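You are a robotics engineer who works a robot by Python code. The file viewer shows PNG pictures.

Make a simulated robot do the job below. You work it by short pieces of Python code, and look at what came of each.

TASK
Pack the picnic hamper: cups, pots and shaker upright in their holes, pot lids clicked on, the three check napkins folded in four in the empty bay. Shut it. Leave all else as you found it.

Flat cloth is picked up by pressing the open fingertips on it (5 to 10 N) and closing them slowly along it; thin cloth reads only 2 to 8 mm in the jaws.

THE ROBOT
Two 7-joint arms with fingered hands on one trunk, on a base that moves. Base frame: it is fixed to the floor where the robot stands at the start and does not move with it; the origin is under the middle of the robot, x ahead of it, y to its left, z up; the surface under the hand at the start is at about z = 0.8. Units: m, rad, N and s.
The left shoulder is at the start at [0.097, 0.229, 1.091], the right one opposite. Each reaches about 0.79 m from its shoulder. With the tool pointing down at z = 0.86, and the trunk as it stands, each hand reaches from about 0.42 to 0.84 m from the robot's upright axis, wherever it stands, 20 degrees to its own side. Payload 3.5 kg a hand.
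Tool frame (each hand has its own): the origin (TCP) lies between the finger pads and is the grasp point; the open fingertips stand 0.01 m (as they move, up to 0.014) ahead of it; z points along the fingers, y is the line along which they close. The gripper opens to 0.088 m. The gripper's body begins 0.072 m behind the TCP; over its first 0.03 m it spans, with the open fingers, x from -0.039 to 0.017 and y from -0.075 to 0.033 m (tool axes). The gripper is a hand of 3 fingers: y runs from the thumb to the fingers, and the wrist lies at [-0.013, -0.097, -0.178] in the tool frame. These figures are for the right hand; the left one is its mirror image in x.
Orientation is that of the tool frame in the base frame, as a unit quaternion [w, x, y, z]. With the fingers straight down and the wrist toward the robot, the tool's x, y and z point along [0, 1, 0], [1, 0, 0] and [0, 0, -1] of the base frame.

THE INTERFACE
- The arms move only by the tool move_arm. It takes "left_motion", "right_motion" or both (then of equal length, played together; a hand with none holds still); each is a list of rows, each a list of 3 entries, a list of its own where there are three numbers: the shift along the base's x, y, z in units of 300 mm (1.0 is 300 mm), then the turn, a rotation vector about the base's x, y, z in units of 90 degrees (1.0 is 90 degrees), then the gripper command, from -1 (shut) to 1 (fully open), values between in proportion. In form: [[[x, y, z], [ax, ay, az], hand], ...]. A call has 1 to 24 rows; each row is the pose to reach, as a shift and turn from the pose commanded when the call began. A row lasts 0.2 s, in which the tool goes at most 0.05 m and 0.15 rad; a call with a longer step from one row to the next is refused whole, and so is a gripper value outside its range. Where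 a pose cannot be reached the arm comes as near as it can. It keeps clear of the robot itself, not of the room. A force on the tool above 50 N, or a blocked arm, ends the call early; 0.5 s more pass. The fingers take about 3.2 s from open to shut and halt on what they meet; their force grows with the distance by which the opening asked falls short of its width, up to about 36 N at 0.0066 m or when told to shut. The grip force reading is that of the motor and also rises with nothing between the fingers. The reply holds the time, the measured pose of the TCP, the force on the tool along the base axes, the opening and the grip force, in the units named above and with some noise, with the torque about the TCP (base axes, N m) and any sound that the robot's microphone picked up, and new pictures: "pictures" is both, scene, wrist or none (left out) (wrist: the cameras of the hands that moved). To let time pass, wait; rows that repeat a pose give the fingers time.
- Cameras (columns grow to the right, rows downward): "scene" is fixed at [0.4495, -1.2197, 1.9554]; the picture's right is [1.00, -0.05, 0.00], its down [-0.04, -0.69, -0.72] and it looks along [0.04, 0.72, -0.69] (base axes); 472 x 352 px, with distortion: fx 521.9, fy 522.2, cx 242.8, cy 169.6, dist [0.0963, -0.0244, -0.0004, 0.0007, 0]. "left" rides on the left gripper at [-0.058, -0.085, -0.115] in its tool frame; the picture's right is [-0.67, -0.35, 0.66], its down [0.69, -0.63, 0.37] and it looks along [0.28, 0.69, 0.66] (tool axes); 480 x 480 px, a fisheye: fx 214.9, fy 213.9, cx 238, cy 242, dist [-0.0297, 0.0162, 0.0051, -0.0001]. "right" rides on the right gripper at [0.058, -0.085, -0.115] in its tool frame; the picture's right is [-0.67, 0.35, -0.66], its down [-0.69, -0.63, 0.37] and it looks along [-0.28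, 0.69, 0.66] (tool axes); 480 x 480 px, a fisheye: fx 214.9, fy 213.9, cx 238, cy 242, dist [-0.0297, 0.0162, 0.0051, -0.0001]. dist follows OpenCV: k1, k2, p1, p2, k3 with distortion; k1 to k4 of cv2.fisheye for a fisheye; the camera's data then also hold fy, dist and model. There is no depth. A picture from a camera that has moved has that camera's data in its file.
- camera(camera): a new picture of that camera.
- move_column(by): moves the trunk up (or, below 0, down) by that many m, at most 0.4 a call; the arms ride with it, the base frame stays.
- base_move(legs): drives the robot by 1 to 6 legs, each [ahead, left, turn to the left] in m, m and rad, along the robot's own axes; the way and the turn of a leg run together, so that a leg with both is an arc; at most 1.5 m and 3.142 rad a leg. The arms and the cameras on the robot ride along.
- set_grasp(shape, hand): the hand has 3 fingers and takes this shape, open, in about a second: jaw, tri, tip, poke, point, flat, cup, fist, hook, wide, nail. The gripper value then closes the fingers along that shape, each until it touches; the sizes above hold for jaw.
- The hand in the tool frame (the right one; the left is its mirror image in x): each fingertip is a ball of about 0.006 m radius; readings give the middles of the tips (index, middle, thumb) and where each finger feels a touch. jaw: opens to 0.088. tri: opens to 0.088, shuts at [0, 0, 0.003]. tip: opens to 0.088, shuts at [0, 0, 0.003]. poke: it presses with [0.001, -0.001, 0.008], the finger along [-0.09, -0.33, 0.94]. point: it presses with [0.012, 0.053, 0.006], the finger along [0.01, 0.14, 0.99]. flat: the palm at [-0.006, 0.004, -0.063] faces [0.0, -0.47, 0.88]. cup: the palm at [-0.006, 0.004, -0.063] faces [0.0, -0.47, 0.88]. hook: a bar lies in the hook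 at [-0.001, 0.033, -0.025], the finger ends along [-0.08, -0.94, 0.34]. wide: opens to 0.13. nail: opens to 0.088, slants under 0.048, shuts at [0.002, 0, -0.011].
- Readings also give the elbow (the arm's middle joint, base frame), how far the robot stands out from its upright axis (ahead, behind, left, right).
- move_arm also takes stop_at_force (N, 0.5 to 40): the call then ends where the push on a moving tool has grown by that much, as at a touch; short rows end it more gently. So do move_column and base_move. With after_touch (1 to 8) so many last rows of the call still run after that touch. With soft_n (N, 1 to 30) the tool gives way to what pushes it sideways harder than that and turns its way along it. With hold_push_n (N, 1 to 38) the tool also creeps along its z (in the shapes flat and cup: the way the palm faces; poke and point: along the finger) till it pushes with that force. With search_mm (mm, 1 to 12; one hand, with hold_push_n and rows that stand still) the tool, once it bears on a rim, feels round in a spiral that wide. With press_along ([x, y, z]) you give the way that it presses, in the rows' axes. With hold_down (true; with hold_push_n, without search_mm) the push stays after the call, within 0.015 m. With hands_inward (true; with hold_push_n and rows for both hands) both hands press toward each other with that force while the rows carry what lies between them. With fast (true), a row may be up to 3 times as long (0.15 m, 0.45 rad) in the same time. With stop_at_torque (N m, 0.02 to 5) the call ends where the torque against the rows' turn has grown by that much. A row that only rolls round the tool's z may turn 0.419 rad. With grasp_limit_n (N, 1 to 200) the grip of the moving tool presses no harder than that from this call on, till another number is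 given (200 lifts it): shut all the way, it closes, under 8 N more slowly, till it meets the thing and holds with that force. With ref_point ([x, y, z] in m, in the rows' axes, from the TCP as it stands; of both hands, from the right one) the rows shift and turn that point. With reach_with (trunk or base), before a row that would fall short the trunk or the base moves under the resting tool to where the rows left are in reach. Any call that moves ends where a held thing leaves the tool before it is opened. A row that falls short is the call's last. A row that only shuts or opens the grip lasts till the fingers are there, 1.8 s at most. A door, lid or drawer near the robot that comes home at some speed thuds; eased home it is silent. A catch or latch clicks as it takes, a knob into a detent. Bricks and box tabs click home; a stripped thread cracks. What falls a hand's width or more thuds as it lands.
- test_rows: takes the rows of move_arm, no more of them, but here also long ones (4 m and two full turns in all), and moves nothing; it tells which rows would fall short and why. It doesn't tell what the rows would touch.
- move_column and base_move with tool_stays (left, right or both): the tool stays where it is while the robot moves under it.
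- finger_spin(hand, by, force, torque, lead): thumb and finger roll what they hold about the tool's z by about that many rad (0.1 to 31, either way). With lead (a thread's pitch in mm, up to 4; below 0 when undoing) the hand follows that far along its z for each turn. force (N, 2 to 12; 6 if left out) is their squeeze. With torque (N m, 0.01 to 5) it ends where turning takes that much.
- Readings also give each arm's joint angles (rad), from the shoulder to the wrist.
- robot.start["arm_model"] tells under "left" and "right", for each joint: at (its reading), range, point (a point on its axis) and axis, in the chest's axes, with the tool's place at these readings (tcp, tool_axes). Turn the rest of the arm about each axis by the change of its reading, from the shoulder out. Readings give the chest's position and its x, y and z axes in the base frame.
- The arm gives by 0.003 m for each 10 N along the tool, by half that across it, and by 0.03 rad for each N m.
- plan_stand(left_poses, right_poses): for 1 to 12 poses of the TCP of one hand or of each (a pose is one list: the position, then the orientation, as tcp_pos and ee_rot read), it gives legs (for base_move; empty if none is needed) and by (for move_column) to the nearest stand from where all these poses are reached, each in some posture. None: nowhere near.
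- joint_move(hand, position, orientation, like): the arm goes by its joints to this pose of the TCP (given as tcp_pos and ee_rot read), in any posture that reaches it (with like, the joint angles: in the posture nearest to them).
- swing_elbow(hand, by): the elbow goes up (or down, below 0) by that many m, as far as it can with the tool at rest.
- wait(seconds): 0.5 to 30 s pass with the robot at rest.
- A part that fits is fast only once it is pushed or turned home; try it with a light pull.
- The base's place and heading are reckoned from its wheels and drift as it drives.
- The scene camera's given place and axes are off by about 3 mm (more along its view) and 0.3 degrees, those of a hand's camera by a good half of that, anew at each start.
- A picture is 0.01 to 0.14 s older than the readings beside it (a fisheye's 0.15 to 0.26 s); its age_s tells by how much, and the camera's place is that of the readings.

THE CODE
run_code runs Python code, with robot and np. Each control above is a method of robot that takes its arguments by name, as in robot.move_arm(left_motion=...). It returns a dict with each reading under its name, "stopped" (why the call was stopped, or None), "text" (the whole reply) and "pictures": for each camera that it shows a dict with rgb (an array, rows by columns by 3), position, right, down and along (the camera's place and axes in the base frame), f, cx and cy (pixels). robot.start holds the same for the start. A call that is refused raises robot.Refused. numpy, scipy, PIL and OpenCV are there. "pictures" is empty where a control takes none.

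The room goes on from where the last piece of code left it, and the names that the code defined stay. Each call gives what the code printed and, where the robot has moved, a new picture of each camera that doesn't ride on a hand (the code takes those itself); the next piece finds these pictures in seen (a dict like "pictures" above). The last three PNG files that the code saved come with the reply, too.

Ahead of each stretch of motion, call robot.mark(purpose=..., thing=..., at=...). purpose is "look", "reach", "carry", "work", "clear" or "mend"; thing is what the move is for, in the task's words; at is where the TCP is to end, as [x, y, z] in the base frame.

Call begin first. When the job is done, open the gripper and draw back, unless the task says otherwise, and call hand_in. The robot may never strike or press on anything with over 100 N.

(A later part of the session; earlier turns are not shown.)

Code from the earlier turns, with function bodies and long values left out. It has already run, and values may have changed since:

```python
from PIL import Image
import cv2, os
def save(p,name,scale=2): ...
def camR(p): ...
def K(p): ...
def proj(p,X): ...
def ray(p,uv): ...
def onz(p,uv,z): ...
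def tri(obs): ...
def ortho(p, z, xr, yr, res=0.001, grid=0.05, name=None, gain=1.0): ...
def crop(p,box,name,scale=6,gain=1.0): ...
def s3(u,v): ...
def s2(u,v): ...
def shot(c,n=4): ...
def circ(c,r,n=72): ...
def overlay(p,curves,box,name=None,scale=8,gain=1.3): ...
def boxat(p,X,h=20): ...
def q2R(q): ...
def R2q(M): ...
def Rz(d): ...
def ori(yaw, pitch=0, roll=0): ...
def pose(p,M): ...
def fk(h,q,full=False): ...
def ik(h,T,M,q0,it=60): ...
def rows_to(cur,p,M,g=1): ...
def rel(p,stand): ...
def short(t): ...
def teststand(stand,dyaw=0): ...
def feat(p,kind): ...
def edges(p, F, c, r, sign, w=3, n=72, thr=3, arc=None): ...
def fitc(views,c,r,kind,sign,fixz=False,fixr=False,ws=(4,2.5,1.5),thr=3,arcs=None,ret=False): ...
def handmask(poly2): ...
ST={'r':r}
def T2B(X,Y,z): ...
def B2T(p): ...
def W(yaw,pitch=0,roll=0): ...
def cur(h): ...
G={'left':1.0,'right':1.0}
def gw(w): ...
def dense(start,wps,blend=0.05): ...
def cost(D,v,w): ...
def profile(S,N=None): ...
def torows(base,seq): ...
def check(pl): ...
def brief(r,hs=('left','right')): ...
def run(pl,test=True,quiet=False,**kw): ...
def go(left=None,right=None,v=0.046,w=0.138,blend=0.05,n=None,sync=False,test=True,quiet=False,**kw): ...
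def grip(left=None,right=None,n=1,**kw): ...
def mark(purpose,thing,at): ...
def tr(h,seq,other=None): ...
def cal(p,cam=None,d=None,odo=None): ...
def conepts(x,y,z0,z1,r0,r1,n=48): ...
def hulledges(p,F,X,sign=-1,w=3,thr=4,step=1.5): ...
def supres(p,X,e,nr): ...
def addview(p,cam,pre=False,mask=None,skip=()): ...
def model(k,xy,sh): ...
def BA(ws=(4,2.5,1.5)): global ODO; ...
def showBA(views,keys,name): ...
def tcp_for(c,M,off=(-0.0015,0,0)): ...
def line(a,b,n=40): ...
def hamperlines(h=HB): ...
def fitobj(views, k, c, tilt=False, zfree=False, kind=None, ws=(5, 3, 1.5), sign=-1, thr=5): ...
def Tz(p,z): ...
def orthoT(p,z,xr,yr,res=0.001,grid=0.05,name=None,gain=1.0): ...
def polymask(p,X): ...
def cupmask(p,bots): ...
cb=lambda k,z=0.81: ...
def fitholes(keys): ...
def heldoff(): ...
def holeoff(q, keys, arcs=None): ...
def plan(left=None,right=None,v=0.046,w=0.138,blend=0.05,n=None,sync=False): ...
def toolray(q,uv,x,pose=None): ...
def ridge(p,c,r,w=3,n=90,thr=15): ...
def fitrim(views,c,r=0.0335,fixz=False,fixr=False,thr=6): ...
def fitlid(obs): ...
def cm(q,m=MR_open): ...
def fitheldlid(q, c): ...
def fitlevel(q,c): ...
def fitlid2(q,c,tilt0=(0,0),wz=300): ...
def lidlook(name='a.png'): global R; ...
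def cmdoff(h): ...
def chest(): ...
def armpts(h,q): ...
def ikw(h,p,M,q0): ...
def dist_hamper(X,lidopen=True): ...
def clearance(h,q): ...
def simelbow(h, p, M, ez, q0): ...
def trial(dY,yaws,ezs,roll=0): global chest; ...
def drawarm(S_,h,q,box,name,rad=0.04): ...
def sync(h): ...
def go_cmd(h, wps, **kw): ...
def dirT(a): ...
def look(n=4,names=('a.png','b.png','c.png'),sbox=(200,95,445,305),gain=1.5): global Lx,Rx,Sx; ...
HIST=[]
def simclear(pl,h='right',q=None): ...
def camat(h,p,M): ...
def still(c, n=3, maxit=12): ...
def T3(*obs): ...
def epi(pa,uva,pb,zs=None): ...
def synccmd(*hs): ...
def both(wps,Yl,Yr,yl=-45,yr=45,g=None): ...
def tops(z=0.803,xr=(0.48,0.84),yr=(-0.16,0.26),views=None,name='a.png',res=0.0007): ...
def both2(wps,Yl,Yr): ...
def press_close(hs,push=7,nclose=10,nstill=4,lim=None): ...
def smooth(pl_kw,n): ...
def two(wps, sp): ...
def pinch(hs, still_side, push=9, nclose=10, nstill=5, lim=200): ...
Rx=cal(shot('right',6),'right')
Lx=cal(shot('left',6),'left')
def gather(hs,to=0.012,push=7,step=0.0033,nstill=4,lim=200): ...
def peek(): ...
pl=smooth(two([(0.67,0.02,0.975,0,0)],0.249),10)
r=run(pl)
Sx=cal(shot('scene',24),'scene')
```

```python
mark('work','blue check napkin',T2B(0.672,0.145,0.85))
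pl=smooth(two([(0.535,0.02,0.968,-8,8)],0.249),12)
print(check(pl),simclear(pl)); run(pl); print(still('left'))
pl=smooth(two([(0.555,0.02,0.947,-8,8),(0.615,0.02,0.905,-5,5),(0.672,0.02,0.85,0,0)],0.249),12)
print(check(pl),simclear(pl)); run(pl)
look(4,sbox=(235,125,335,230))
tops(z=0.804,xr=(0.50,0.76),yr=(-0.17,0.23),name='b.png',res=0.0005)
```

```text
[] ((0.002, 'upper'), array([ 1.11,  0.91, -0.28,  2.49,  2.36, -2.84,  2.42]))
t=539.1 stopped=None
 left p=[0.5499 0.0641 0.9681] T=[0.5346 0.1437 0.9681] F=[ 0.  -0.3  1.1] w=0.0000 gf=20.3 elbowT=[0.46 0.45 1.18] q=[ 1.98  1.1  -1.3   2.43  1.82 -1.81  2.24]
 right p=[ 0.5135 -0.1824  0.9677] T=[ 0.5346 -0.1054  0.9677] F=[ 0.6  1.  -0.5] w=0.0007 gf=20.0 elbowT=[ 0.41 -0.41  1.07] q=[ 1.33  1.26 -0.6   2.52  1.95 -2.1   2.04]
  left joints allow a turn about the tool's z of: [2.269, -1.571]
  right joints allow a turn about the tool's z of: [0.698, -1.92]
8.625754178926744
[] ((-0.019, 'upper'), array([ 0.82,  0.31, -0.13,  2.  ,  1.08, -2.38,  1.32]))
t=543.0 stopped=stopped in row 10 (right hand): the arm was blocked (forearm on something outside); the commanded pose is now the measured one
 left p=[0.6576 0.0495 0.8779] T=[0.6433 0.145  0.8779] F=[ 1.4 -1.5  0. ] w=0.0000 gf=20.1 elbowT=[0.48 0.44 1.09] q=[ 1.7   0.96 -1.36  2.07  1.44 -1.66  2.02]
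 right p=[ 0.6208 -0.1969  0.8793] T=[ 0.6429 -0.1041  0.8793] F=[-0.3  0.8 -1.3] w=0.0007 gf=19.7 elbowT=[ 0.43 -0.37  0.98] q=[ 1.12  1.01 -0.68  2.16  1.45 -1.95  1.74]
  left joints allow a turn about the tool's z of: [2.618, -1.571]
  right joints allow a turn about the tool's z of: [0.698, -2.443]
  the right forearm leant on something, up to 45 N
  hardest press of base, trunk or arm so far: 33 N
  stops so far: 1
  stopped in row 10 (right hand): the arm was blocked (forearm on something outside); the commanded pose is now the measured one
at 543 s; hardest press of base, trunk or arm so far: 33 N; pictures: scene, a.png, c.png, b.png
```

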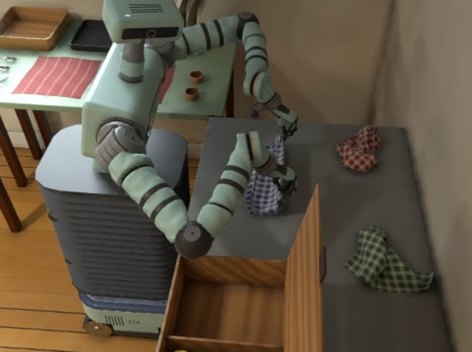

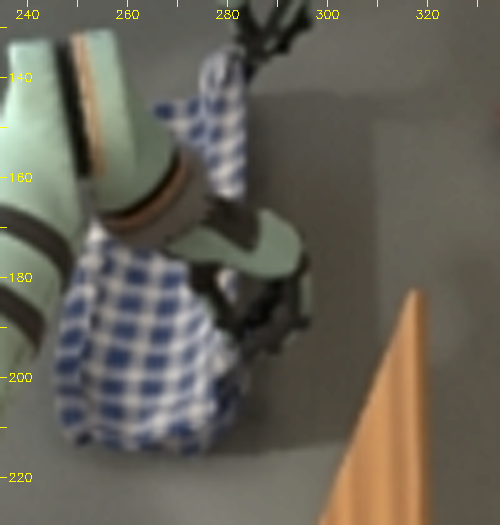

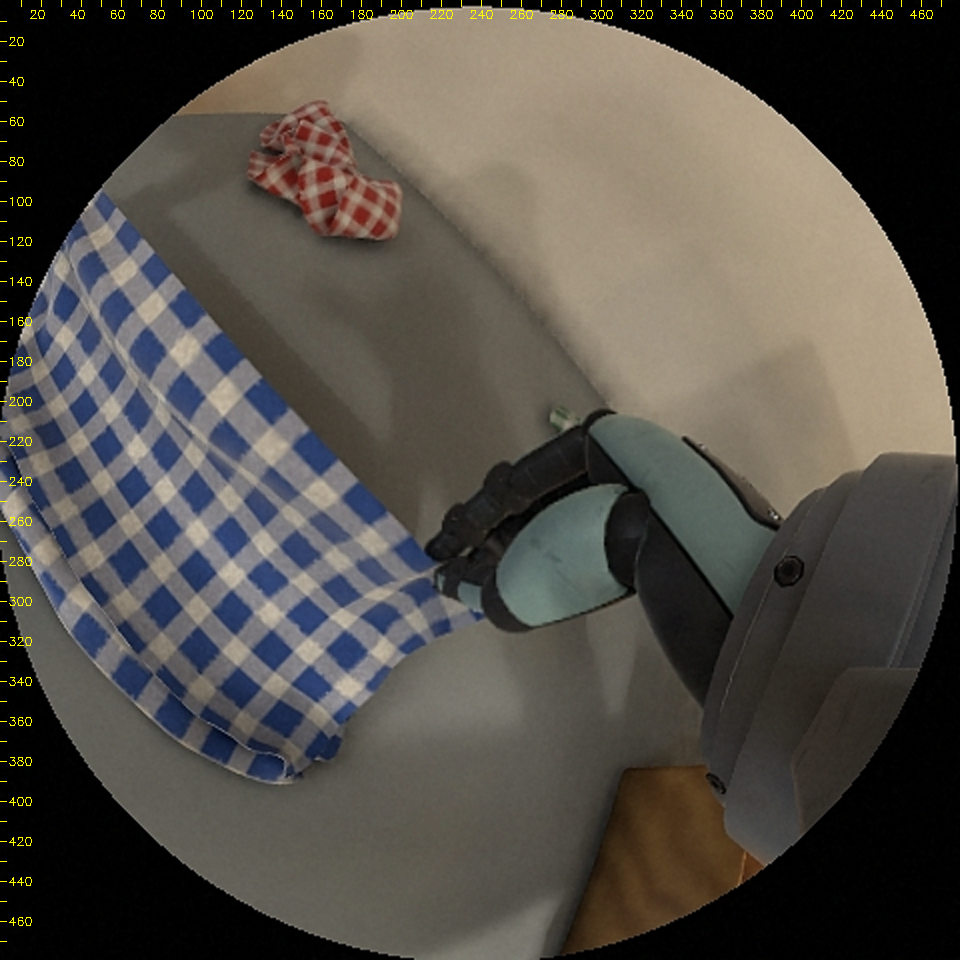

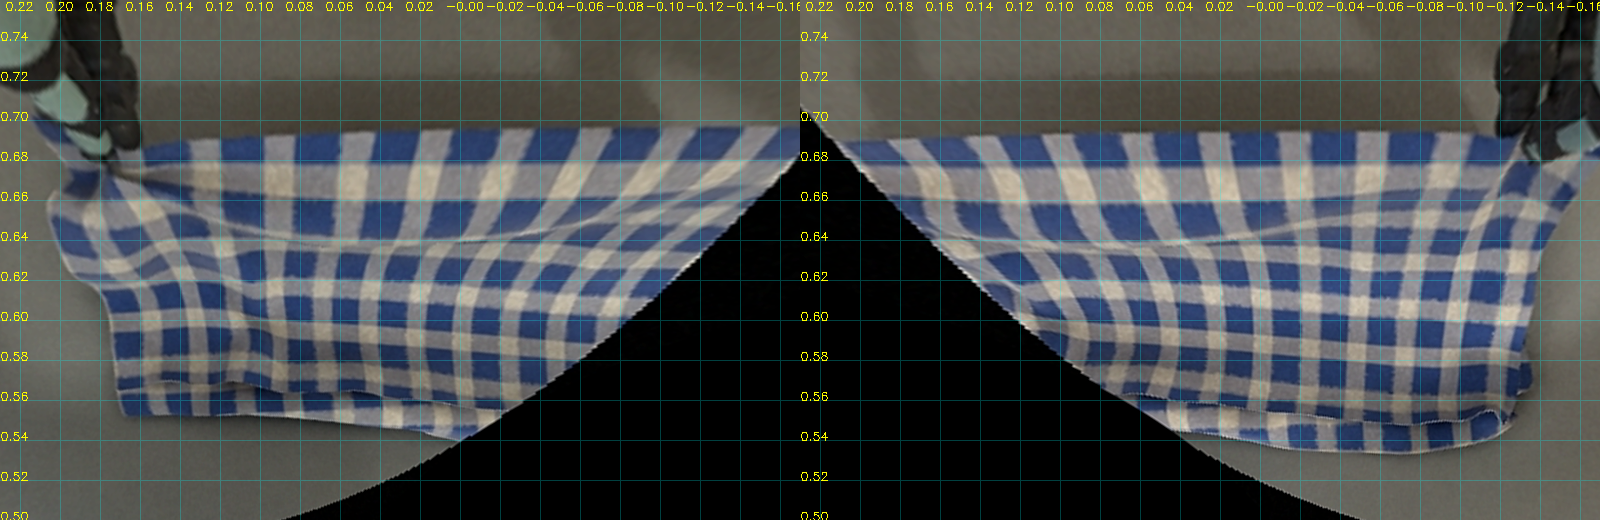

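```python
mark('mend','blue check napkin',cur('right')[0])
r=robot.swing_elbow(hand='right',by=0.12); ST['r']=r; brief(r)
_run0=run
def run(pl,test=True,quiet=False,parts=('upper','fore'),**kw):
    for h in pl:
        q=np.array(ST['r'][h+'_joint angles']); worst=(9,None)
        for p_,M_,_ in pl[h]:
            q,e=ikw(h,p_,M_,q); c=clearance(h,q)
            for k in parts:
                if min(c[k])<worst[0]: worst=(min(c[k]),k)
        if worst[0]<0.03: raise RuntimeError(f'{h} {worst} too near the hamper')
    return _run0(pl,test,quiet,**kw)
Sn=cal(shot('scene',12),'scene'); So=HIST[-4][0]
Image.fromarray(np.hstack([crop(So,(150,170,340,352),None,4,1.3),crop(Sn,(150,170,340,352),None,4,1.3)])).save('a.png')
g=lambda p,b: cv2.cvtColor(p['rgb'],cv2.COLOR_RGB2GRAY)[b[1]:b[3],b[0]:b[2]].astype(np.float32)
for b in [(270,245,335,300),(155,290,215,352),(270,300,335,352),(340,215,440,300)]:
    print(b,cv2.phaseCorrelate(g(So,b),g(Sn,b),cv2.createHanningWindow((b[2]-b[0],b[3]-b[1]),cv2.CV_32F)))
```

```text
t=544.2 stopped=None
 left p=[0.6574 0.0496 0.8777] T=[0.6431 0.1451 0.8777] F=[ 1.4 -1.3  0.2] w=0.0000 gf=20.0 elbowT=[0.48 0.44 1.09] q=[ 1.7   0.96 -1.36  2.07  1.44 -1.66  2.02]
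 right p=[ 0.6208 -0.1968  0.8794] T=[ 0.6429 -0.104   0.8794] F=[-0.1 -0.1 -0.5] w=0.0003 gf=19.7 elbowT=[ 0.43 -0.38  1.1 ] q=[ 1.61  1.25 -1.32  2.17  1.39 -1.49  1.82]
  hardest press of base, trunk or arm so far: 33 N
  stops so far: 1
(270, 245, 335, 300) ((-0.6423025173226407, -0.7257700776087042), 0.9159745245068162)
(155, 290, 215, 352) ((-0.18409941284701503, -0.19533038557530347), 1.0238560398419698)
(270, 300, 335, 352) ((-0.7048449413303217, -0.26187921315026585), 0.7147667721956356)
(340, 215, 440, 300) ((0.0418546868201517, -0.020364726995474314), 0.9748691480424669)
at 544 s; hardest press of base, trunk or arm so far: 33 N; pictures: scene, a.png
```

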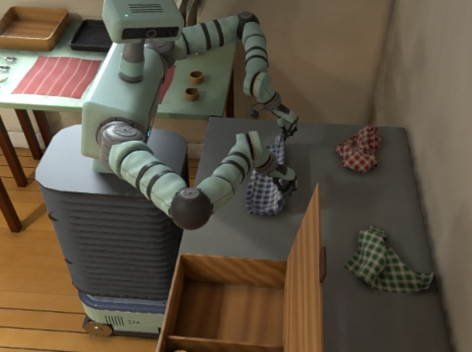

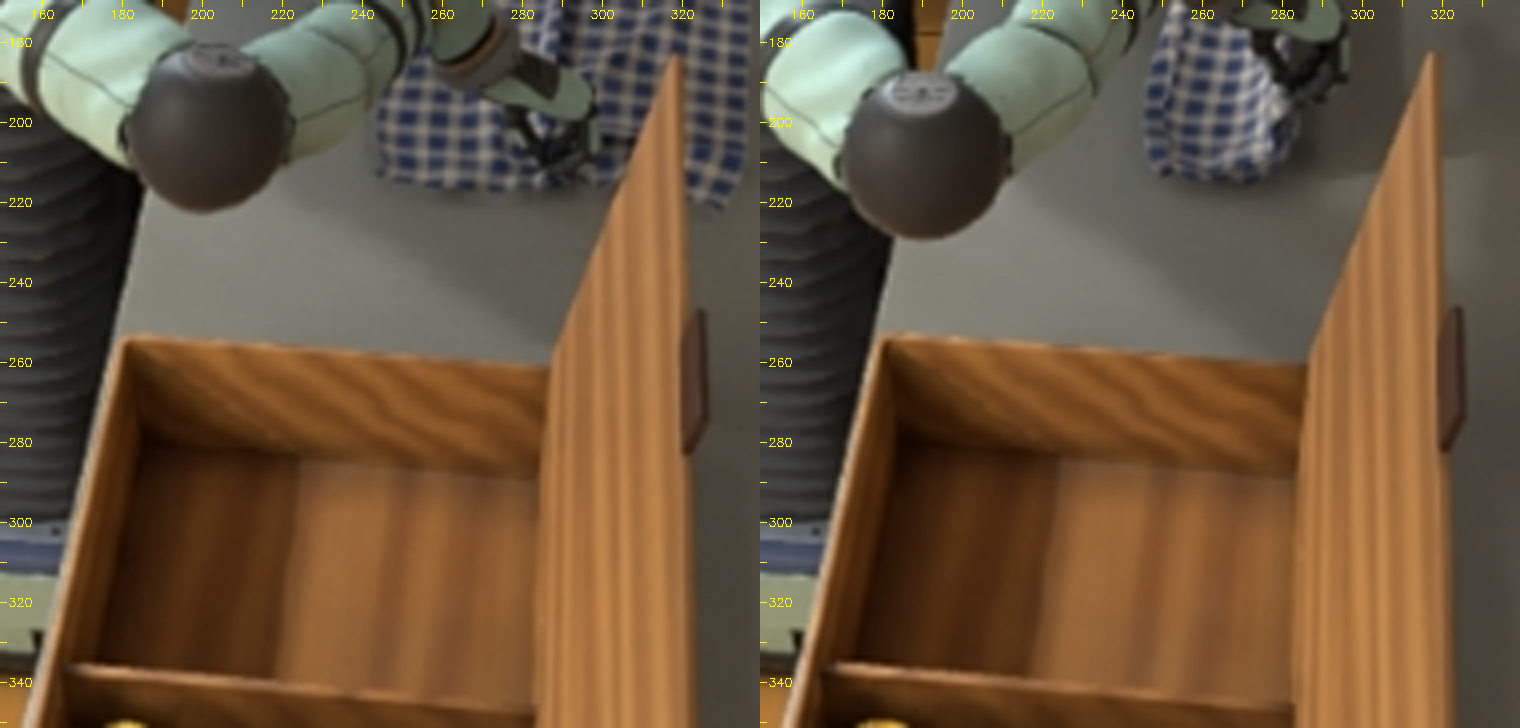

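```python
import inspect
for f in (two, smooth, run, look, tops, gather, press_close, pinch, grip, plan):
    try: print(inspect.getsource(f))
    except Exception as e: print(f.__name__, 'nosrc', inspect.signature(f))
look(200,('scene','left','right'))
print(B2T(cur('left')[0]),B2T(cur('right')[0]),G)
```

```text
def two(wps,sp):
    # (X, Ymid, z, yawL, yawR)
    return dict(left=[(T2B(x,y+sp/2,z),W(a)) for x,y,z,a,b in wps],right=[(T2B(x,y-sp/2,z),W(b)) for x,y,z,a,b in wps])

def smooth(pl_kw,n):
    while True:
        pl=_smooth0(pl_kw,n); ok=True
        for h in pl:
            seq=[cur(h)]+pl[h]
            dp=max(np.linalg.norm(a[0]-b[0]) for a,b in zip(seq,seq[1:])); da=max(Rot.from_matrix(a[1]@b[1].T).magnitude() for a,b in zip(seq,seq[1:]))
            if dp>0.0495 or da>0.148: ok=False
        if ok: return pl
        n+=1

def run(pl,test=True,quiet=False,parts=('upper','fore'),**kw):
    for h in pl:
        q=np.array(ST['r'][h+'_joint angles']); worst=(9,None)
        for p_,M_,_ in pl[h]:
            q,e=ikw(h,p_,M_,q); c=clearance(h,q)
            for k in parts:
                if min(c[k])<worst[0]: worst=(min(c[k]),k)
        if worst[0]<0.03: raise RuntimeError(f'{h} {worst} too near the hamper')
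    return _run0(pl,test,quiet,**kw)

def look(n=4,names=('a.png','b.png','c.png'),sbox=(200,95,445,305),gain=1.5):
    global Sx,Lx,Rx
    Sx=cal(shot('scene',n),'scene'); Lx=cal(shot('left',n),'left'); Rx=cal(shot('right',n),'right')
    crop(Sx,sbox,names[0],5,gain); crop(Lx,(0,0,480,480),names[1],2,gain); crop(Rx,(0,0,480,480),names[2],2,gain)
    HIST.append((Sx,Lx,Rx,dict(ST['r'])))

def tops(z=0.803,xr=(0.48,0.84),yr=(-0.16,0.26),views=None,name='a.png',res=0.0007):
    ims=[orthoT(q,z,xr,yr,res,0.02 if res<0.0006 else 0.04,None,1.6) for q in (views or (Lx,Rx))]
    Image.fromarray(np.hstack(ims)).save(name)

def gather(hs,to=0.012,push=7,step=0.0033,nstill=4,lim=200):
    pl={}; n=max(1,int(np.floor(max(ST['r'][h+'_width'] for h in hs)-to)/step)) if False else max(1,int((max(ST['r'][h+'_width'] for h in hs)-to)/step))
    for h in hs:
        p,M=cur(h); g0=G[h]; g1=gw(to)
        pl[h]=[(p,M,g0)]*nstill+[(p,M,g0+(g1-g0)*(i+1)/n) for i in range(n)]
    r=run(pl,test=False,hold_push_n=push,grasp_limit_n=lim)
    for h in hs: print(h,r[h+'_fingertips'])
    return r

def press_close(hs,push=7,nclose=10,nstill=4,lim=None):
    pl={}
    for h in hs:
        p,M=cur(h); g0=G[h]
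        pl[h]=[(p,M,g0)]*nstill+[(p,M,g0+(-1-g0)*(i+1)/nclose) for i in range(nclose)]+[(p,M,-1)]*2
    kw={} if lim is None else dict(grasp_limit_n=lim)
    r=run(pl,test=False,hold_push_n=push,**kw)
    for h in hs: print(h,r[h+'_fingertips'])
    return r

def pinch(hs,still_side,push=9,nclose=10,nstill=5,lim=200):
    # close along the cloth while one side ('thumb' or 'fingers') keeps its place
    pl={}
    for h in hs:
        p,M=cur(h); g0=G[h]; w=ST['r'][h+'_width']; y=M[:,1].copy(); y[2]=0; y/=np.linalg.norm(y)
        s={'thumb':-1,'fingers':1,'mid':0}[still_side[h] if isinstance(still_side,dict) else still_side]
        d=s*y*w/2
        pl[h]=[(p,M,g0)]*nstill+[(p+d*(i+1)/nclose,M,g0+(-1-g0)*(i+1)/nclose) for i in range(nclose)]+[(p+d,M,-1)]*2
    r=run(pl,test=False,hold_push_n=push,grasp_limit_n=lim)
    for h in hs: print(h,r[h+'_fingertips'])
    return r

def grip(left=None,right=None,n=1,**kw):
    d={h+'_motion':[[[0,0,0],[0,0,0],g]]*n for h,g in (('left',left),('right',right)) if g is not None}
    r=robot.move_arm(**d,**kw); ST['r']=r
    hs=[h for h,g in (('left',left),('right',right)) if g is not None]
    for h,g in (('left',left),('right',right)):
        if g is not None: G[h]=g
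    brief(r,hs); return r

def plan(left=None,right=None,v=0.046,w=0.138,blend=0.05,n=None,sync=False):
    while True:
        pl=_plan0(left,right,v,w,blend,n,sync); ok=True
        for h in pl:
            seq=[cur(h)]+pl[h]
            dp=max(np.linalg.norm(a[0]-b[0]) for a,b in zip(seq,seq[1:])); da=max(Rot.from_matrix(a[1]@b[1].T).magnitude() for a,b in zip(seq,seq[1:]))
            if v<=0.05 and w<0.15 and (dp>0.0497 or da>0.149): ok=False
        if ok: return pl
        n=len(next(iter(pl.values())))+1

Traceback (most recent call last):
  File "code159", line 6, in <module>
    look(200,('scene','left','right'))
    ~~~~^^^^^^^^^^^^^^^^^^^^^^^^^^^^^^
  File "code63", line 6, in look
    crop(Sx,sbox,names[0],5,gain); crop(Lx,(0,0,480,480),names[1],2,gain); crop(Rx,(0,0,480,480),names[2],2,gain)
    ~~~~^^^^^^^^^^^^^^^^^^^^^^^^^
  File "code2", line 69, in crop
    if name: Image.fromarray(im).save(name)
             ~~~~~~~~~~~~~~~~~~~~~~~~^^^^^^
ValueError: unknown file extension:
at 544 s; hardest press of base, trunk or arm so far: 33 N; pictures: none, as the robot has not moved
```

```python
look()
print(B2T(cur('left')[0]),B2T(cur('right')[0]),G)
```

```text
[0.64310191 0.14510289 0.8777    ] [ 0.6428894  -0.10400045  0.8794    ] {'left': -1.0, 'right': -1.0}
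at 544 s; hardest press of base, trunk or arm so far: 33 N; pictures: a.png, b.png, c.png
```

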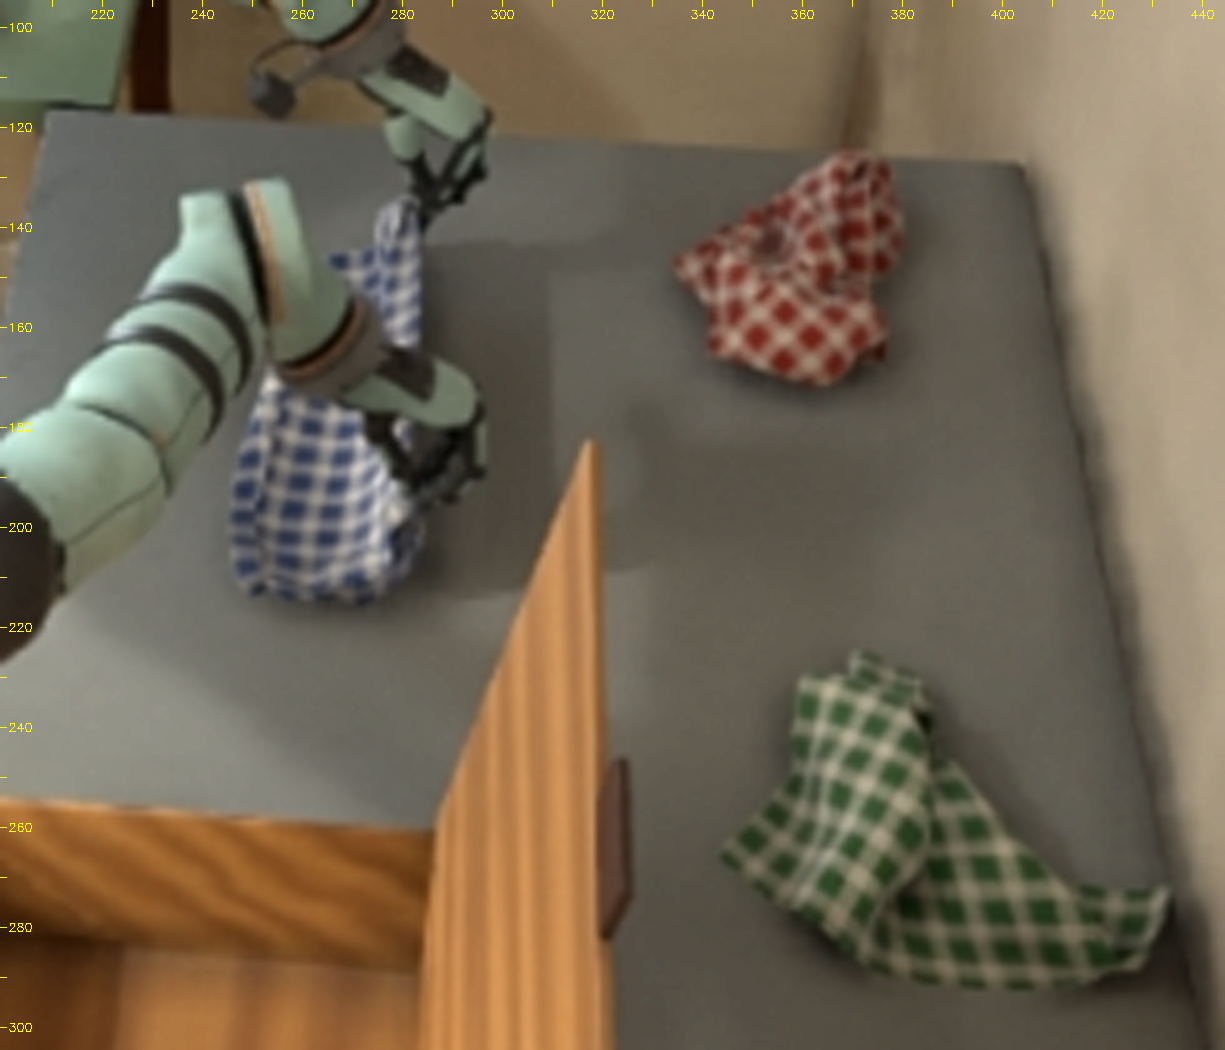

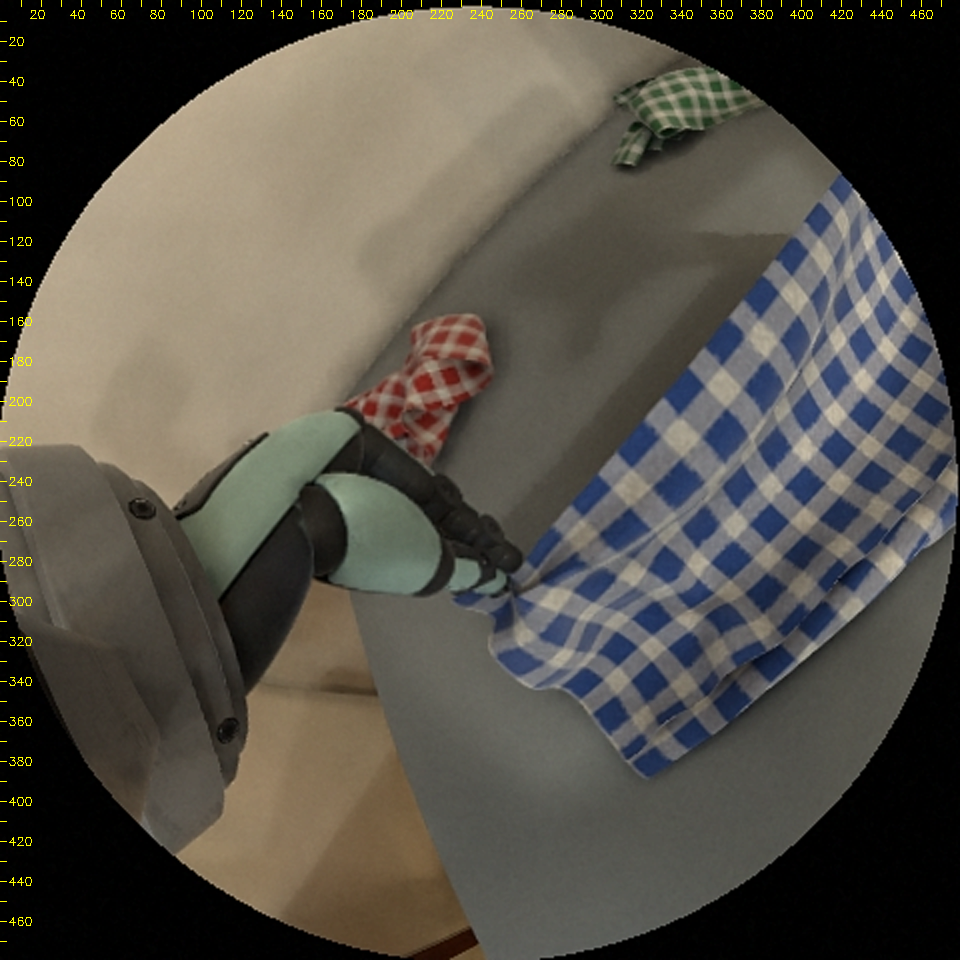

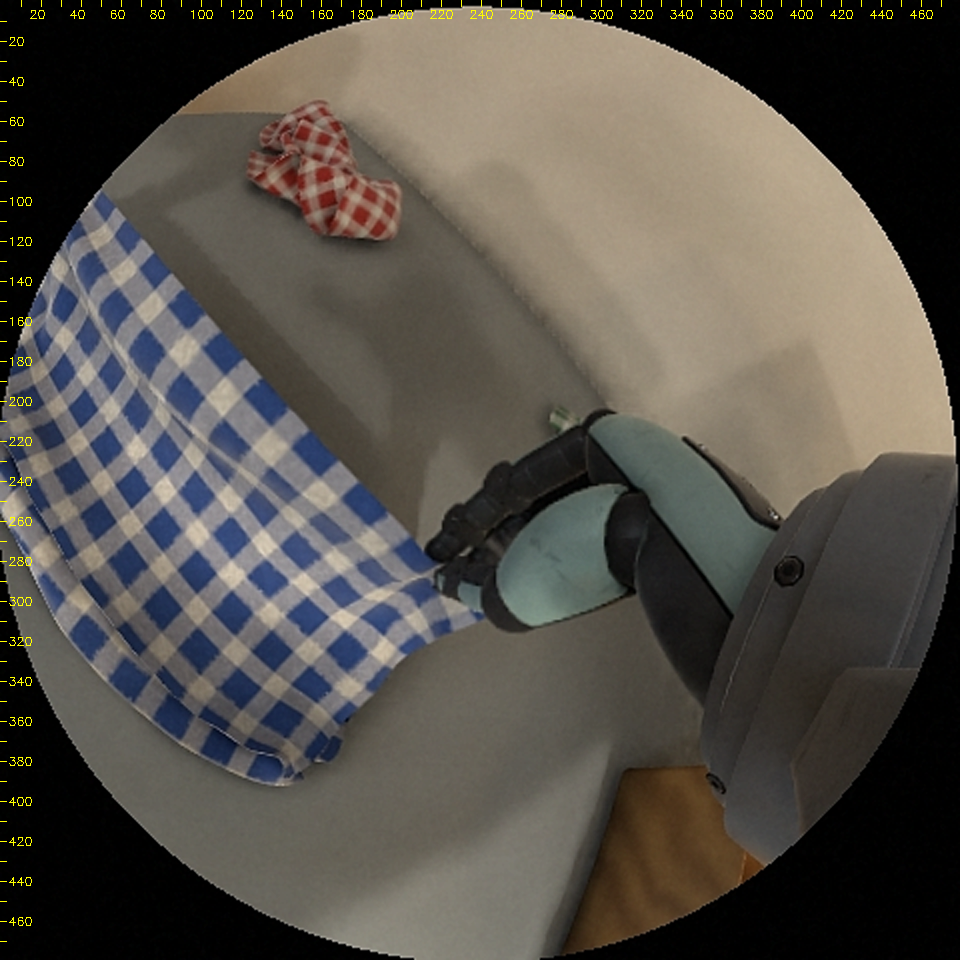

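```python
look(8,(None,None,None))
crop(Rx,(0,250,220,410),'a.png',5,1.6); crop(Lx,(260,230,480,400),'b.png',5,1.6)
tops(0.803,(0.48,0.68),(-0.18,0.22),name='c.png',res=0.0005)
```

```text
at 544 s; hardest press of base, trunk or arm so far: 33 N; pictures: a.png, b.png, c.png
```

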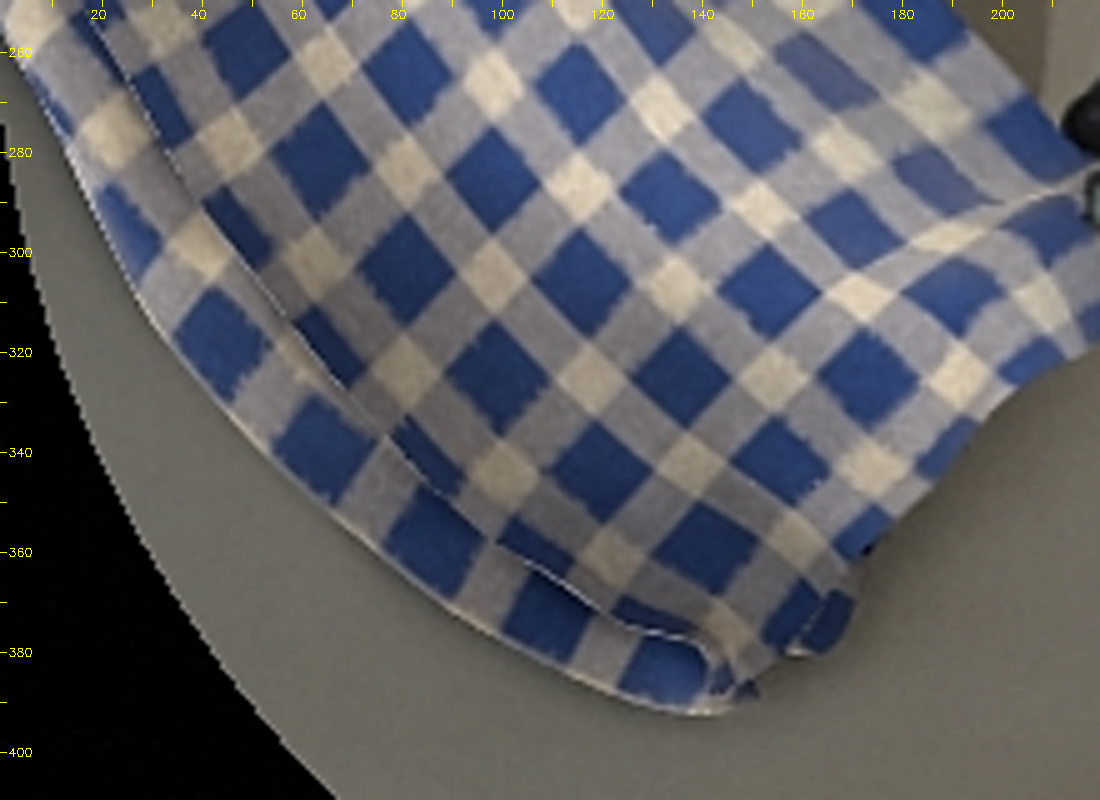

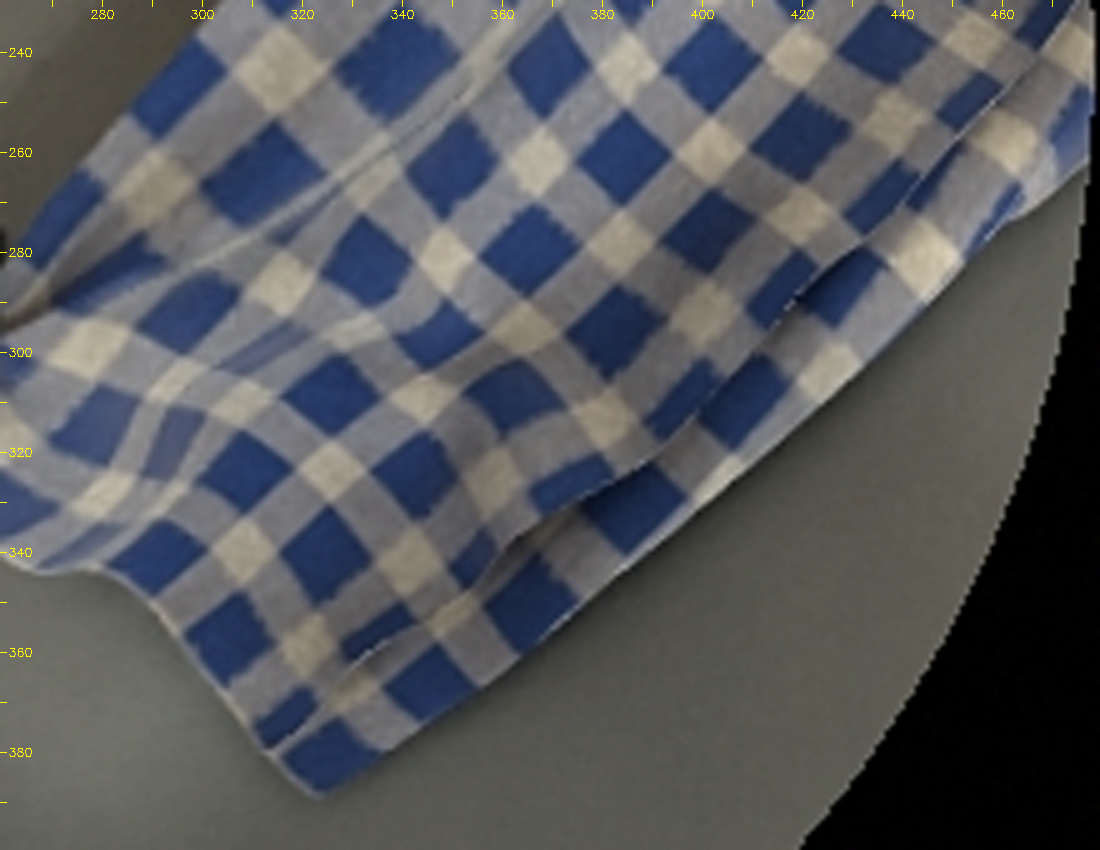

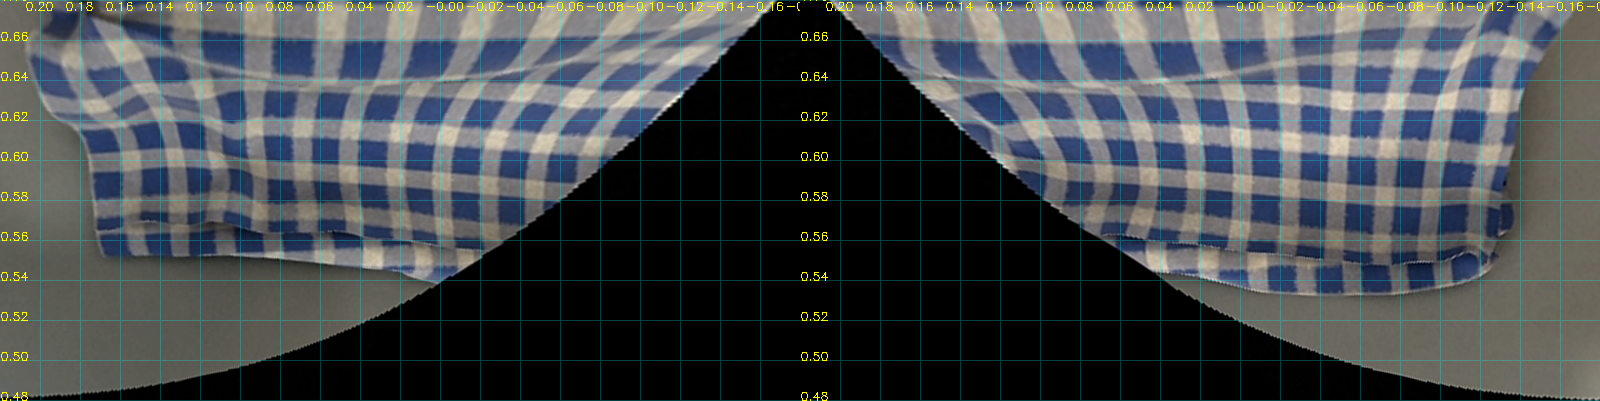

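```python
mark('work','blue napkin',T2B(0.68,0.02,0.882))
pl=smooth(two([(0.68,0.0205,0.882,0,0)],0.249),6); run(pl)
still('right'); look(6,(None,None,None))
crop(Rx,(0,250,220,410),'a.png',5,1.6); crop(Sx,(220,120,320,230),'b.png',8,1.5)
tops(0.803,(0.50,0.70),(-0.18,0.22),name='c.png',res=0.0005)
```

```text
t=546.2 stopped=None
 left p=[0.6936 0.0436 0.8823] T=[0.6798 0.1445 0.8823] F=[-0.6 -0.5  0. ] w=0.0000 gf=20.3 elbowT=[0.49 0.43 1.09] q=[ 1.71  0.92 -1.35  1.92  1.44 -1.64  1.96]
 right p=[ 0.657  -0.2021  0.8823] T=[ 0.6795 -0.104   0.8823] F=[-1.1  0.4  0.3] w=0.0003 gf=19.7 elbowT=[ 0.45 -0.37  1.1 ] q=[ 1.62  1.19 -1.32  2.03  1.41 -1.48  1.78]
  left joints allow a turn about the tool's z of: [2.618, -1.571]
  right joints allow a turn about the tool's z of: [1.745, -2.443]
  hardest press of base, trunk or arm so far: 33 N
  stops so far: 1
at 546 s; hardest press of base, trunk or arm so far: 33 N; pictures: scene, a.png, b.png, c.png
```

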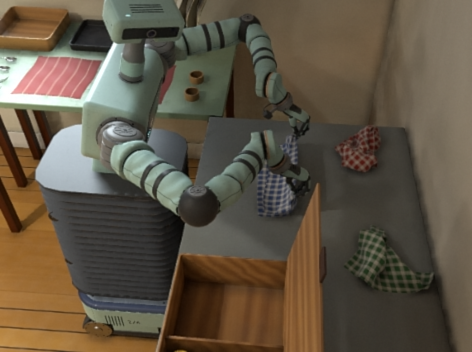

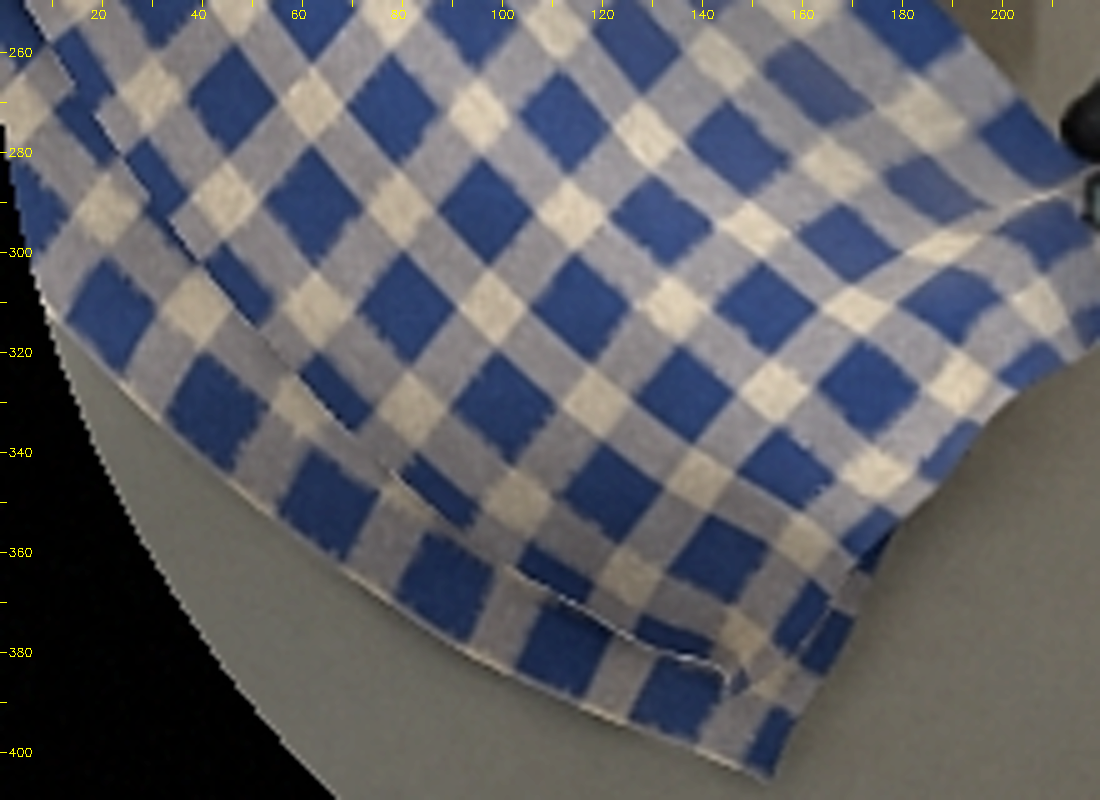

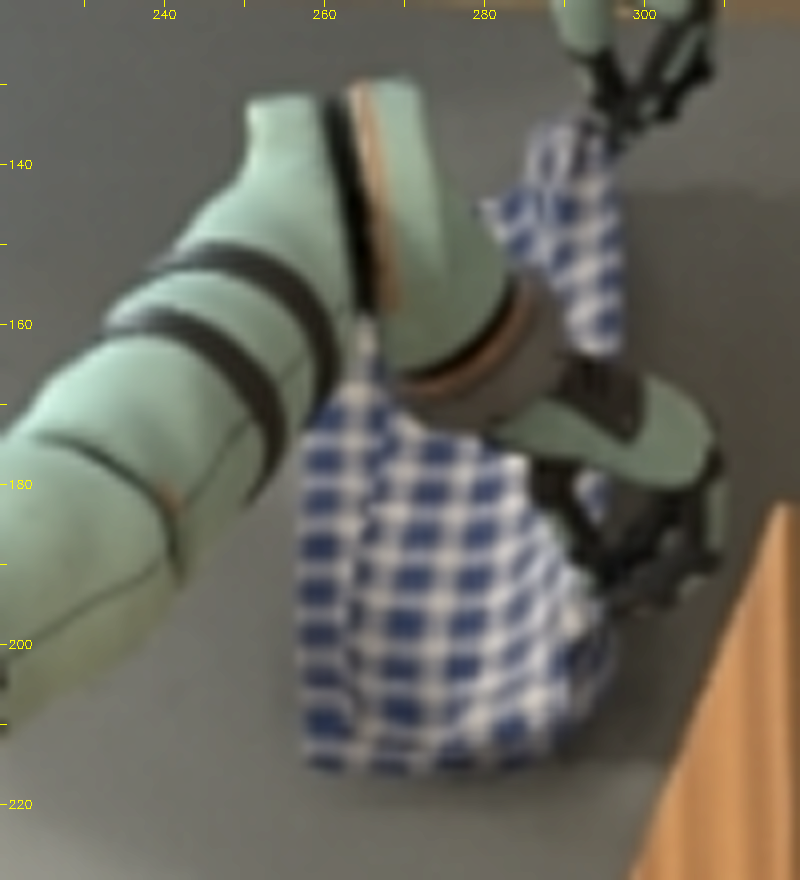

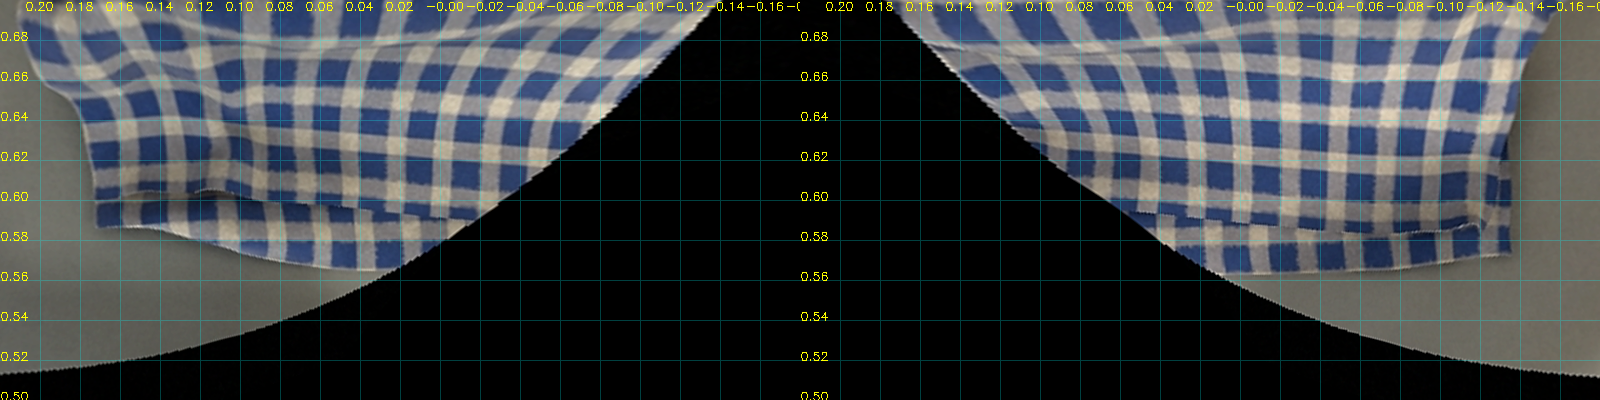

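```python
mark('work','blue napkin',T2B(0.705,0.02,0.848))
pl=smooth(two([(0.706,0.0205,0.848,0,0)],0.249),6); run(pl,quiet=True)
mark('clear','blue napkin',T2B(0.706,0.02,0.85))
grip(left=gw(0.044),right=gw(0.044),grasp_limit_n=200)
still('right'); look(6,(None,'b.png','c.png'))
crop(Sx,(220,120,340,230),'a.png',8,1.5)
```

```text
t=549.0 stopped=None
 left p=[0.7203 0.0402 0.848 ] T=[0.7067 0.145  0.848 ] F=[-0.3  0.6  1.5] w=0.0437 gf=0.0 elbowT=[0.5  0.42 1.06] q=[ 1.63  0.86 -1.35  1.79  1.35 -1.54  1.86]
 right p=[ 0.6834 -0.2061  0.8485] T=[ 0.7062 -0.1041  0.8485] F=[-0.4 -1.   0.2] w=0.0437 gf=0.1 elbowT=[ 0.46 -0.36  1.07] q=[ 1.56  1.11 -1.33  1.9   1.32 -1.41  1.71]
  left_mean force: [-0.32, 0.59, 1.53]
  right_mean force: [-0.43, -0.96, 0.12]
  left joints allow a turn about the tool's z of: [2.618, -1.571]
  right joints allow a turn about the tool's z of: [1.745, -2.618]
  hardest press of base, trunk or arm so far: 33 N
  stops so far: 1
at 549 s; hardest press of base, trunk or arm so far: 33 N; pictures: scene, b.png, c.png, a.png
```

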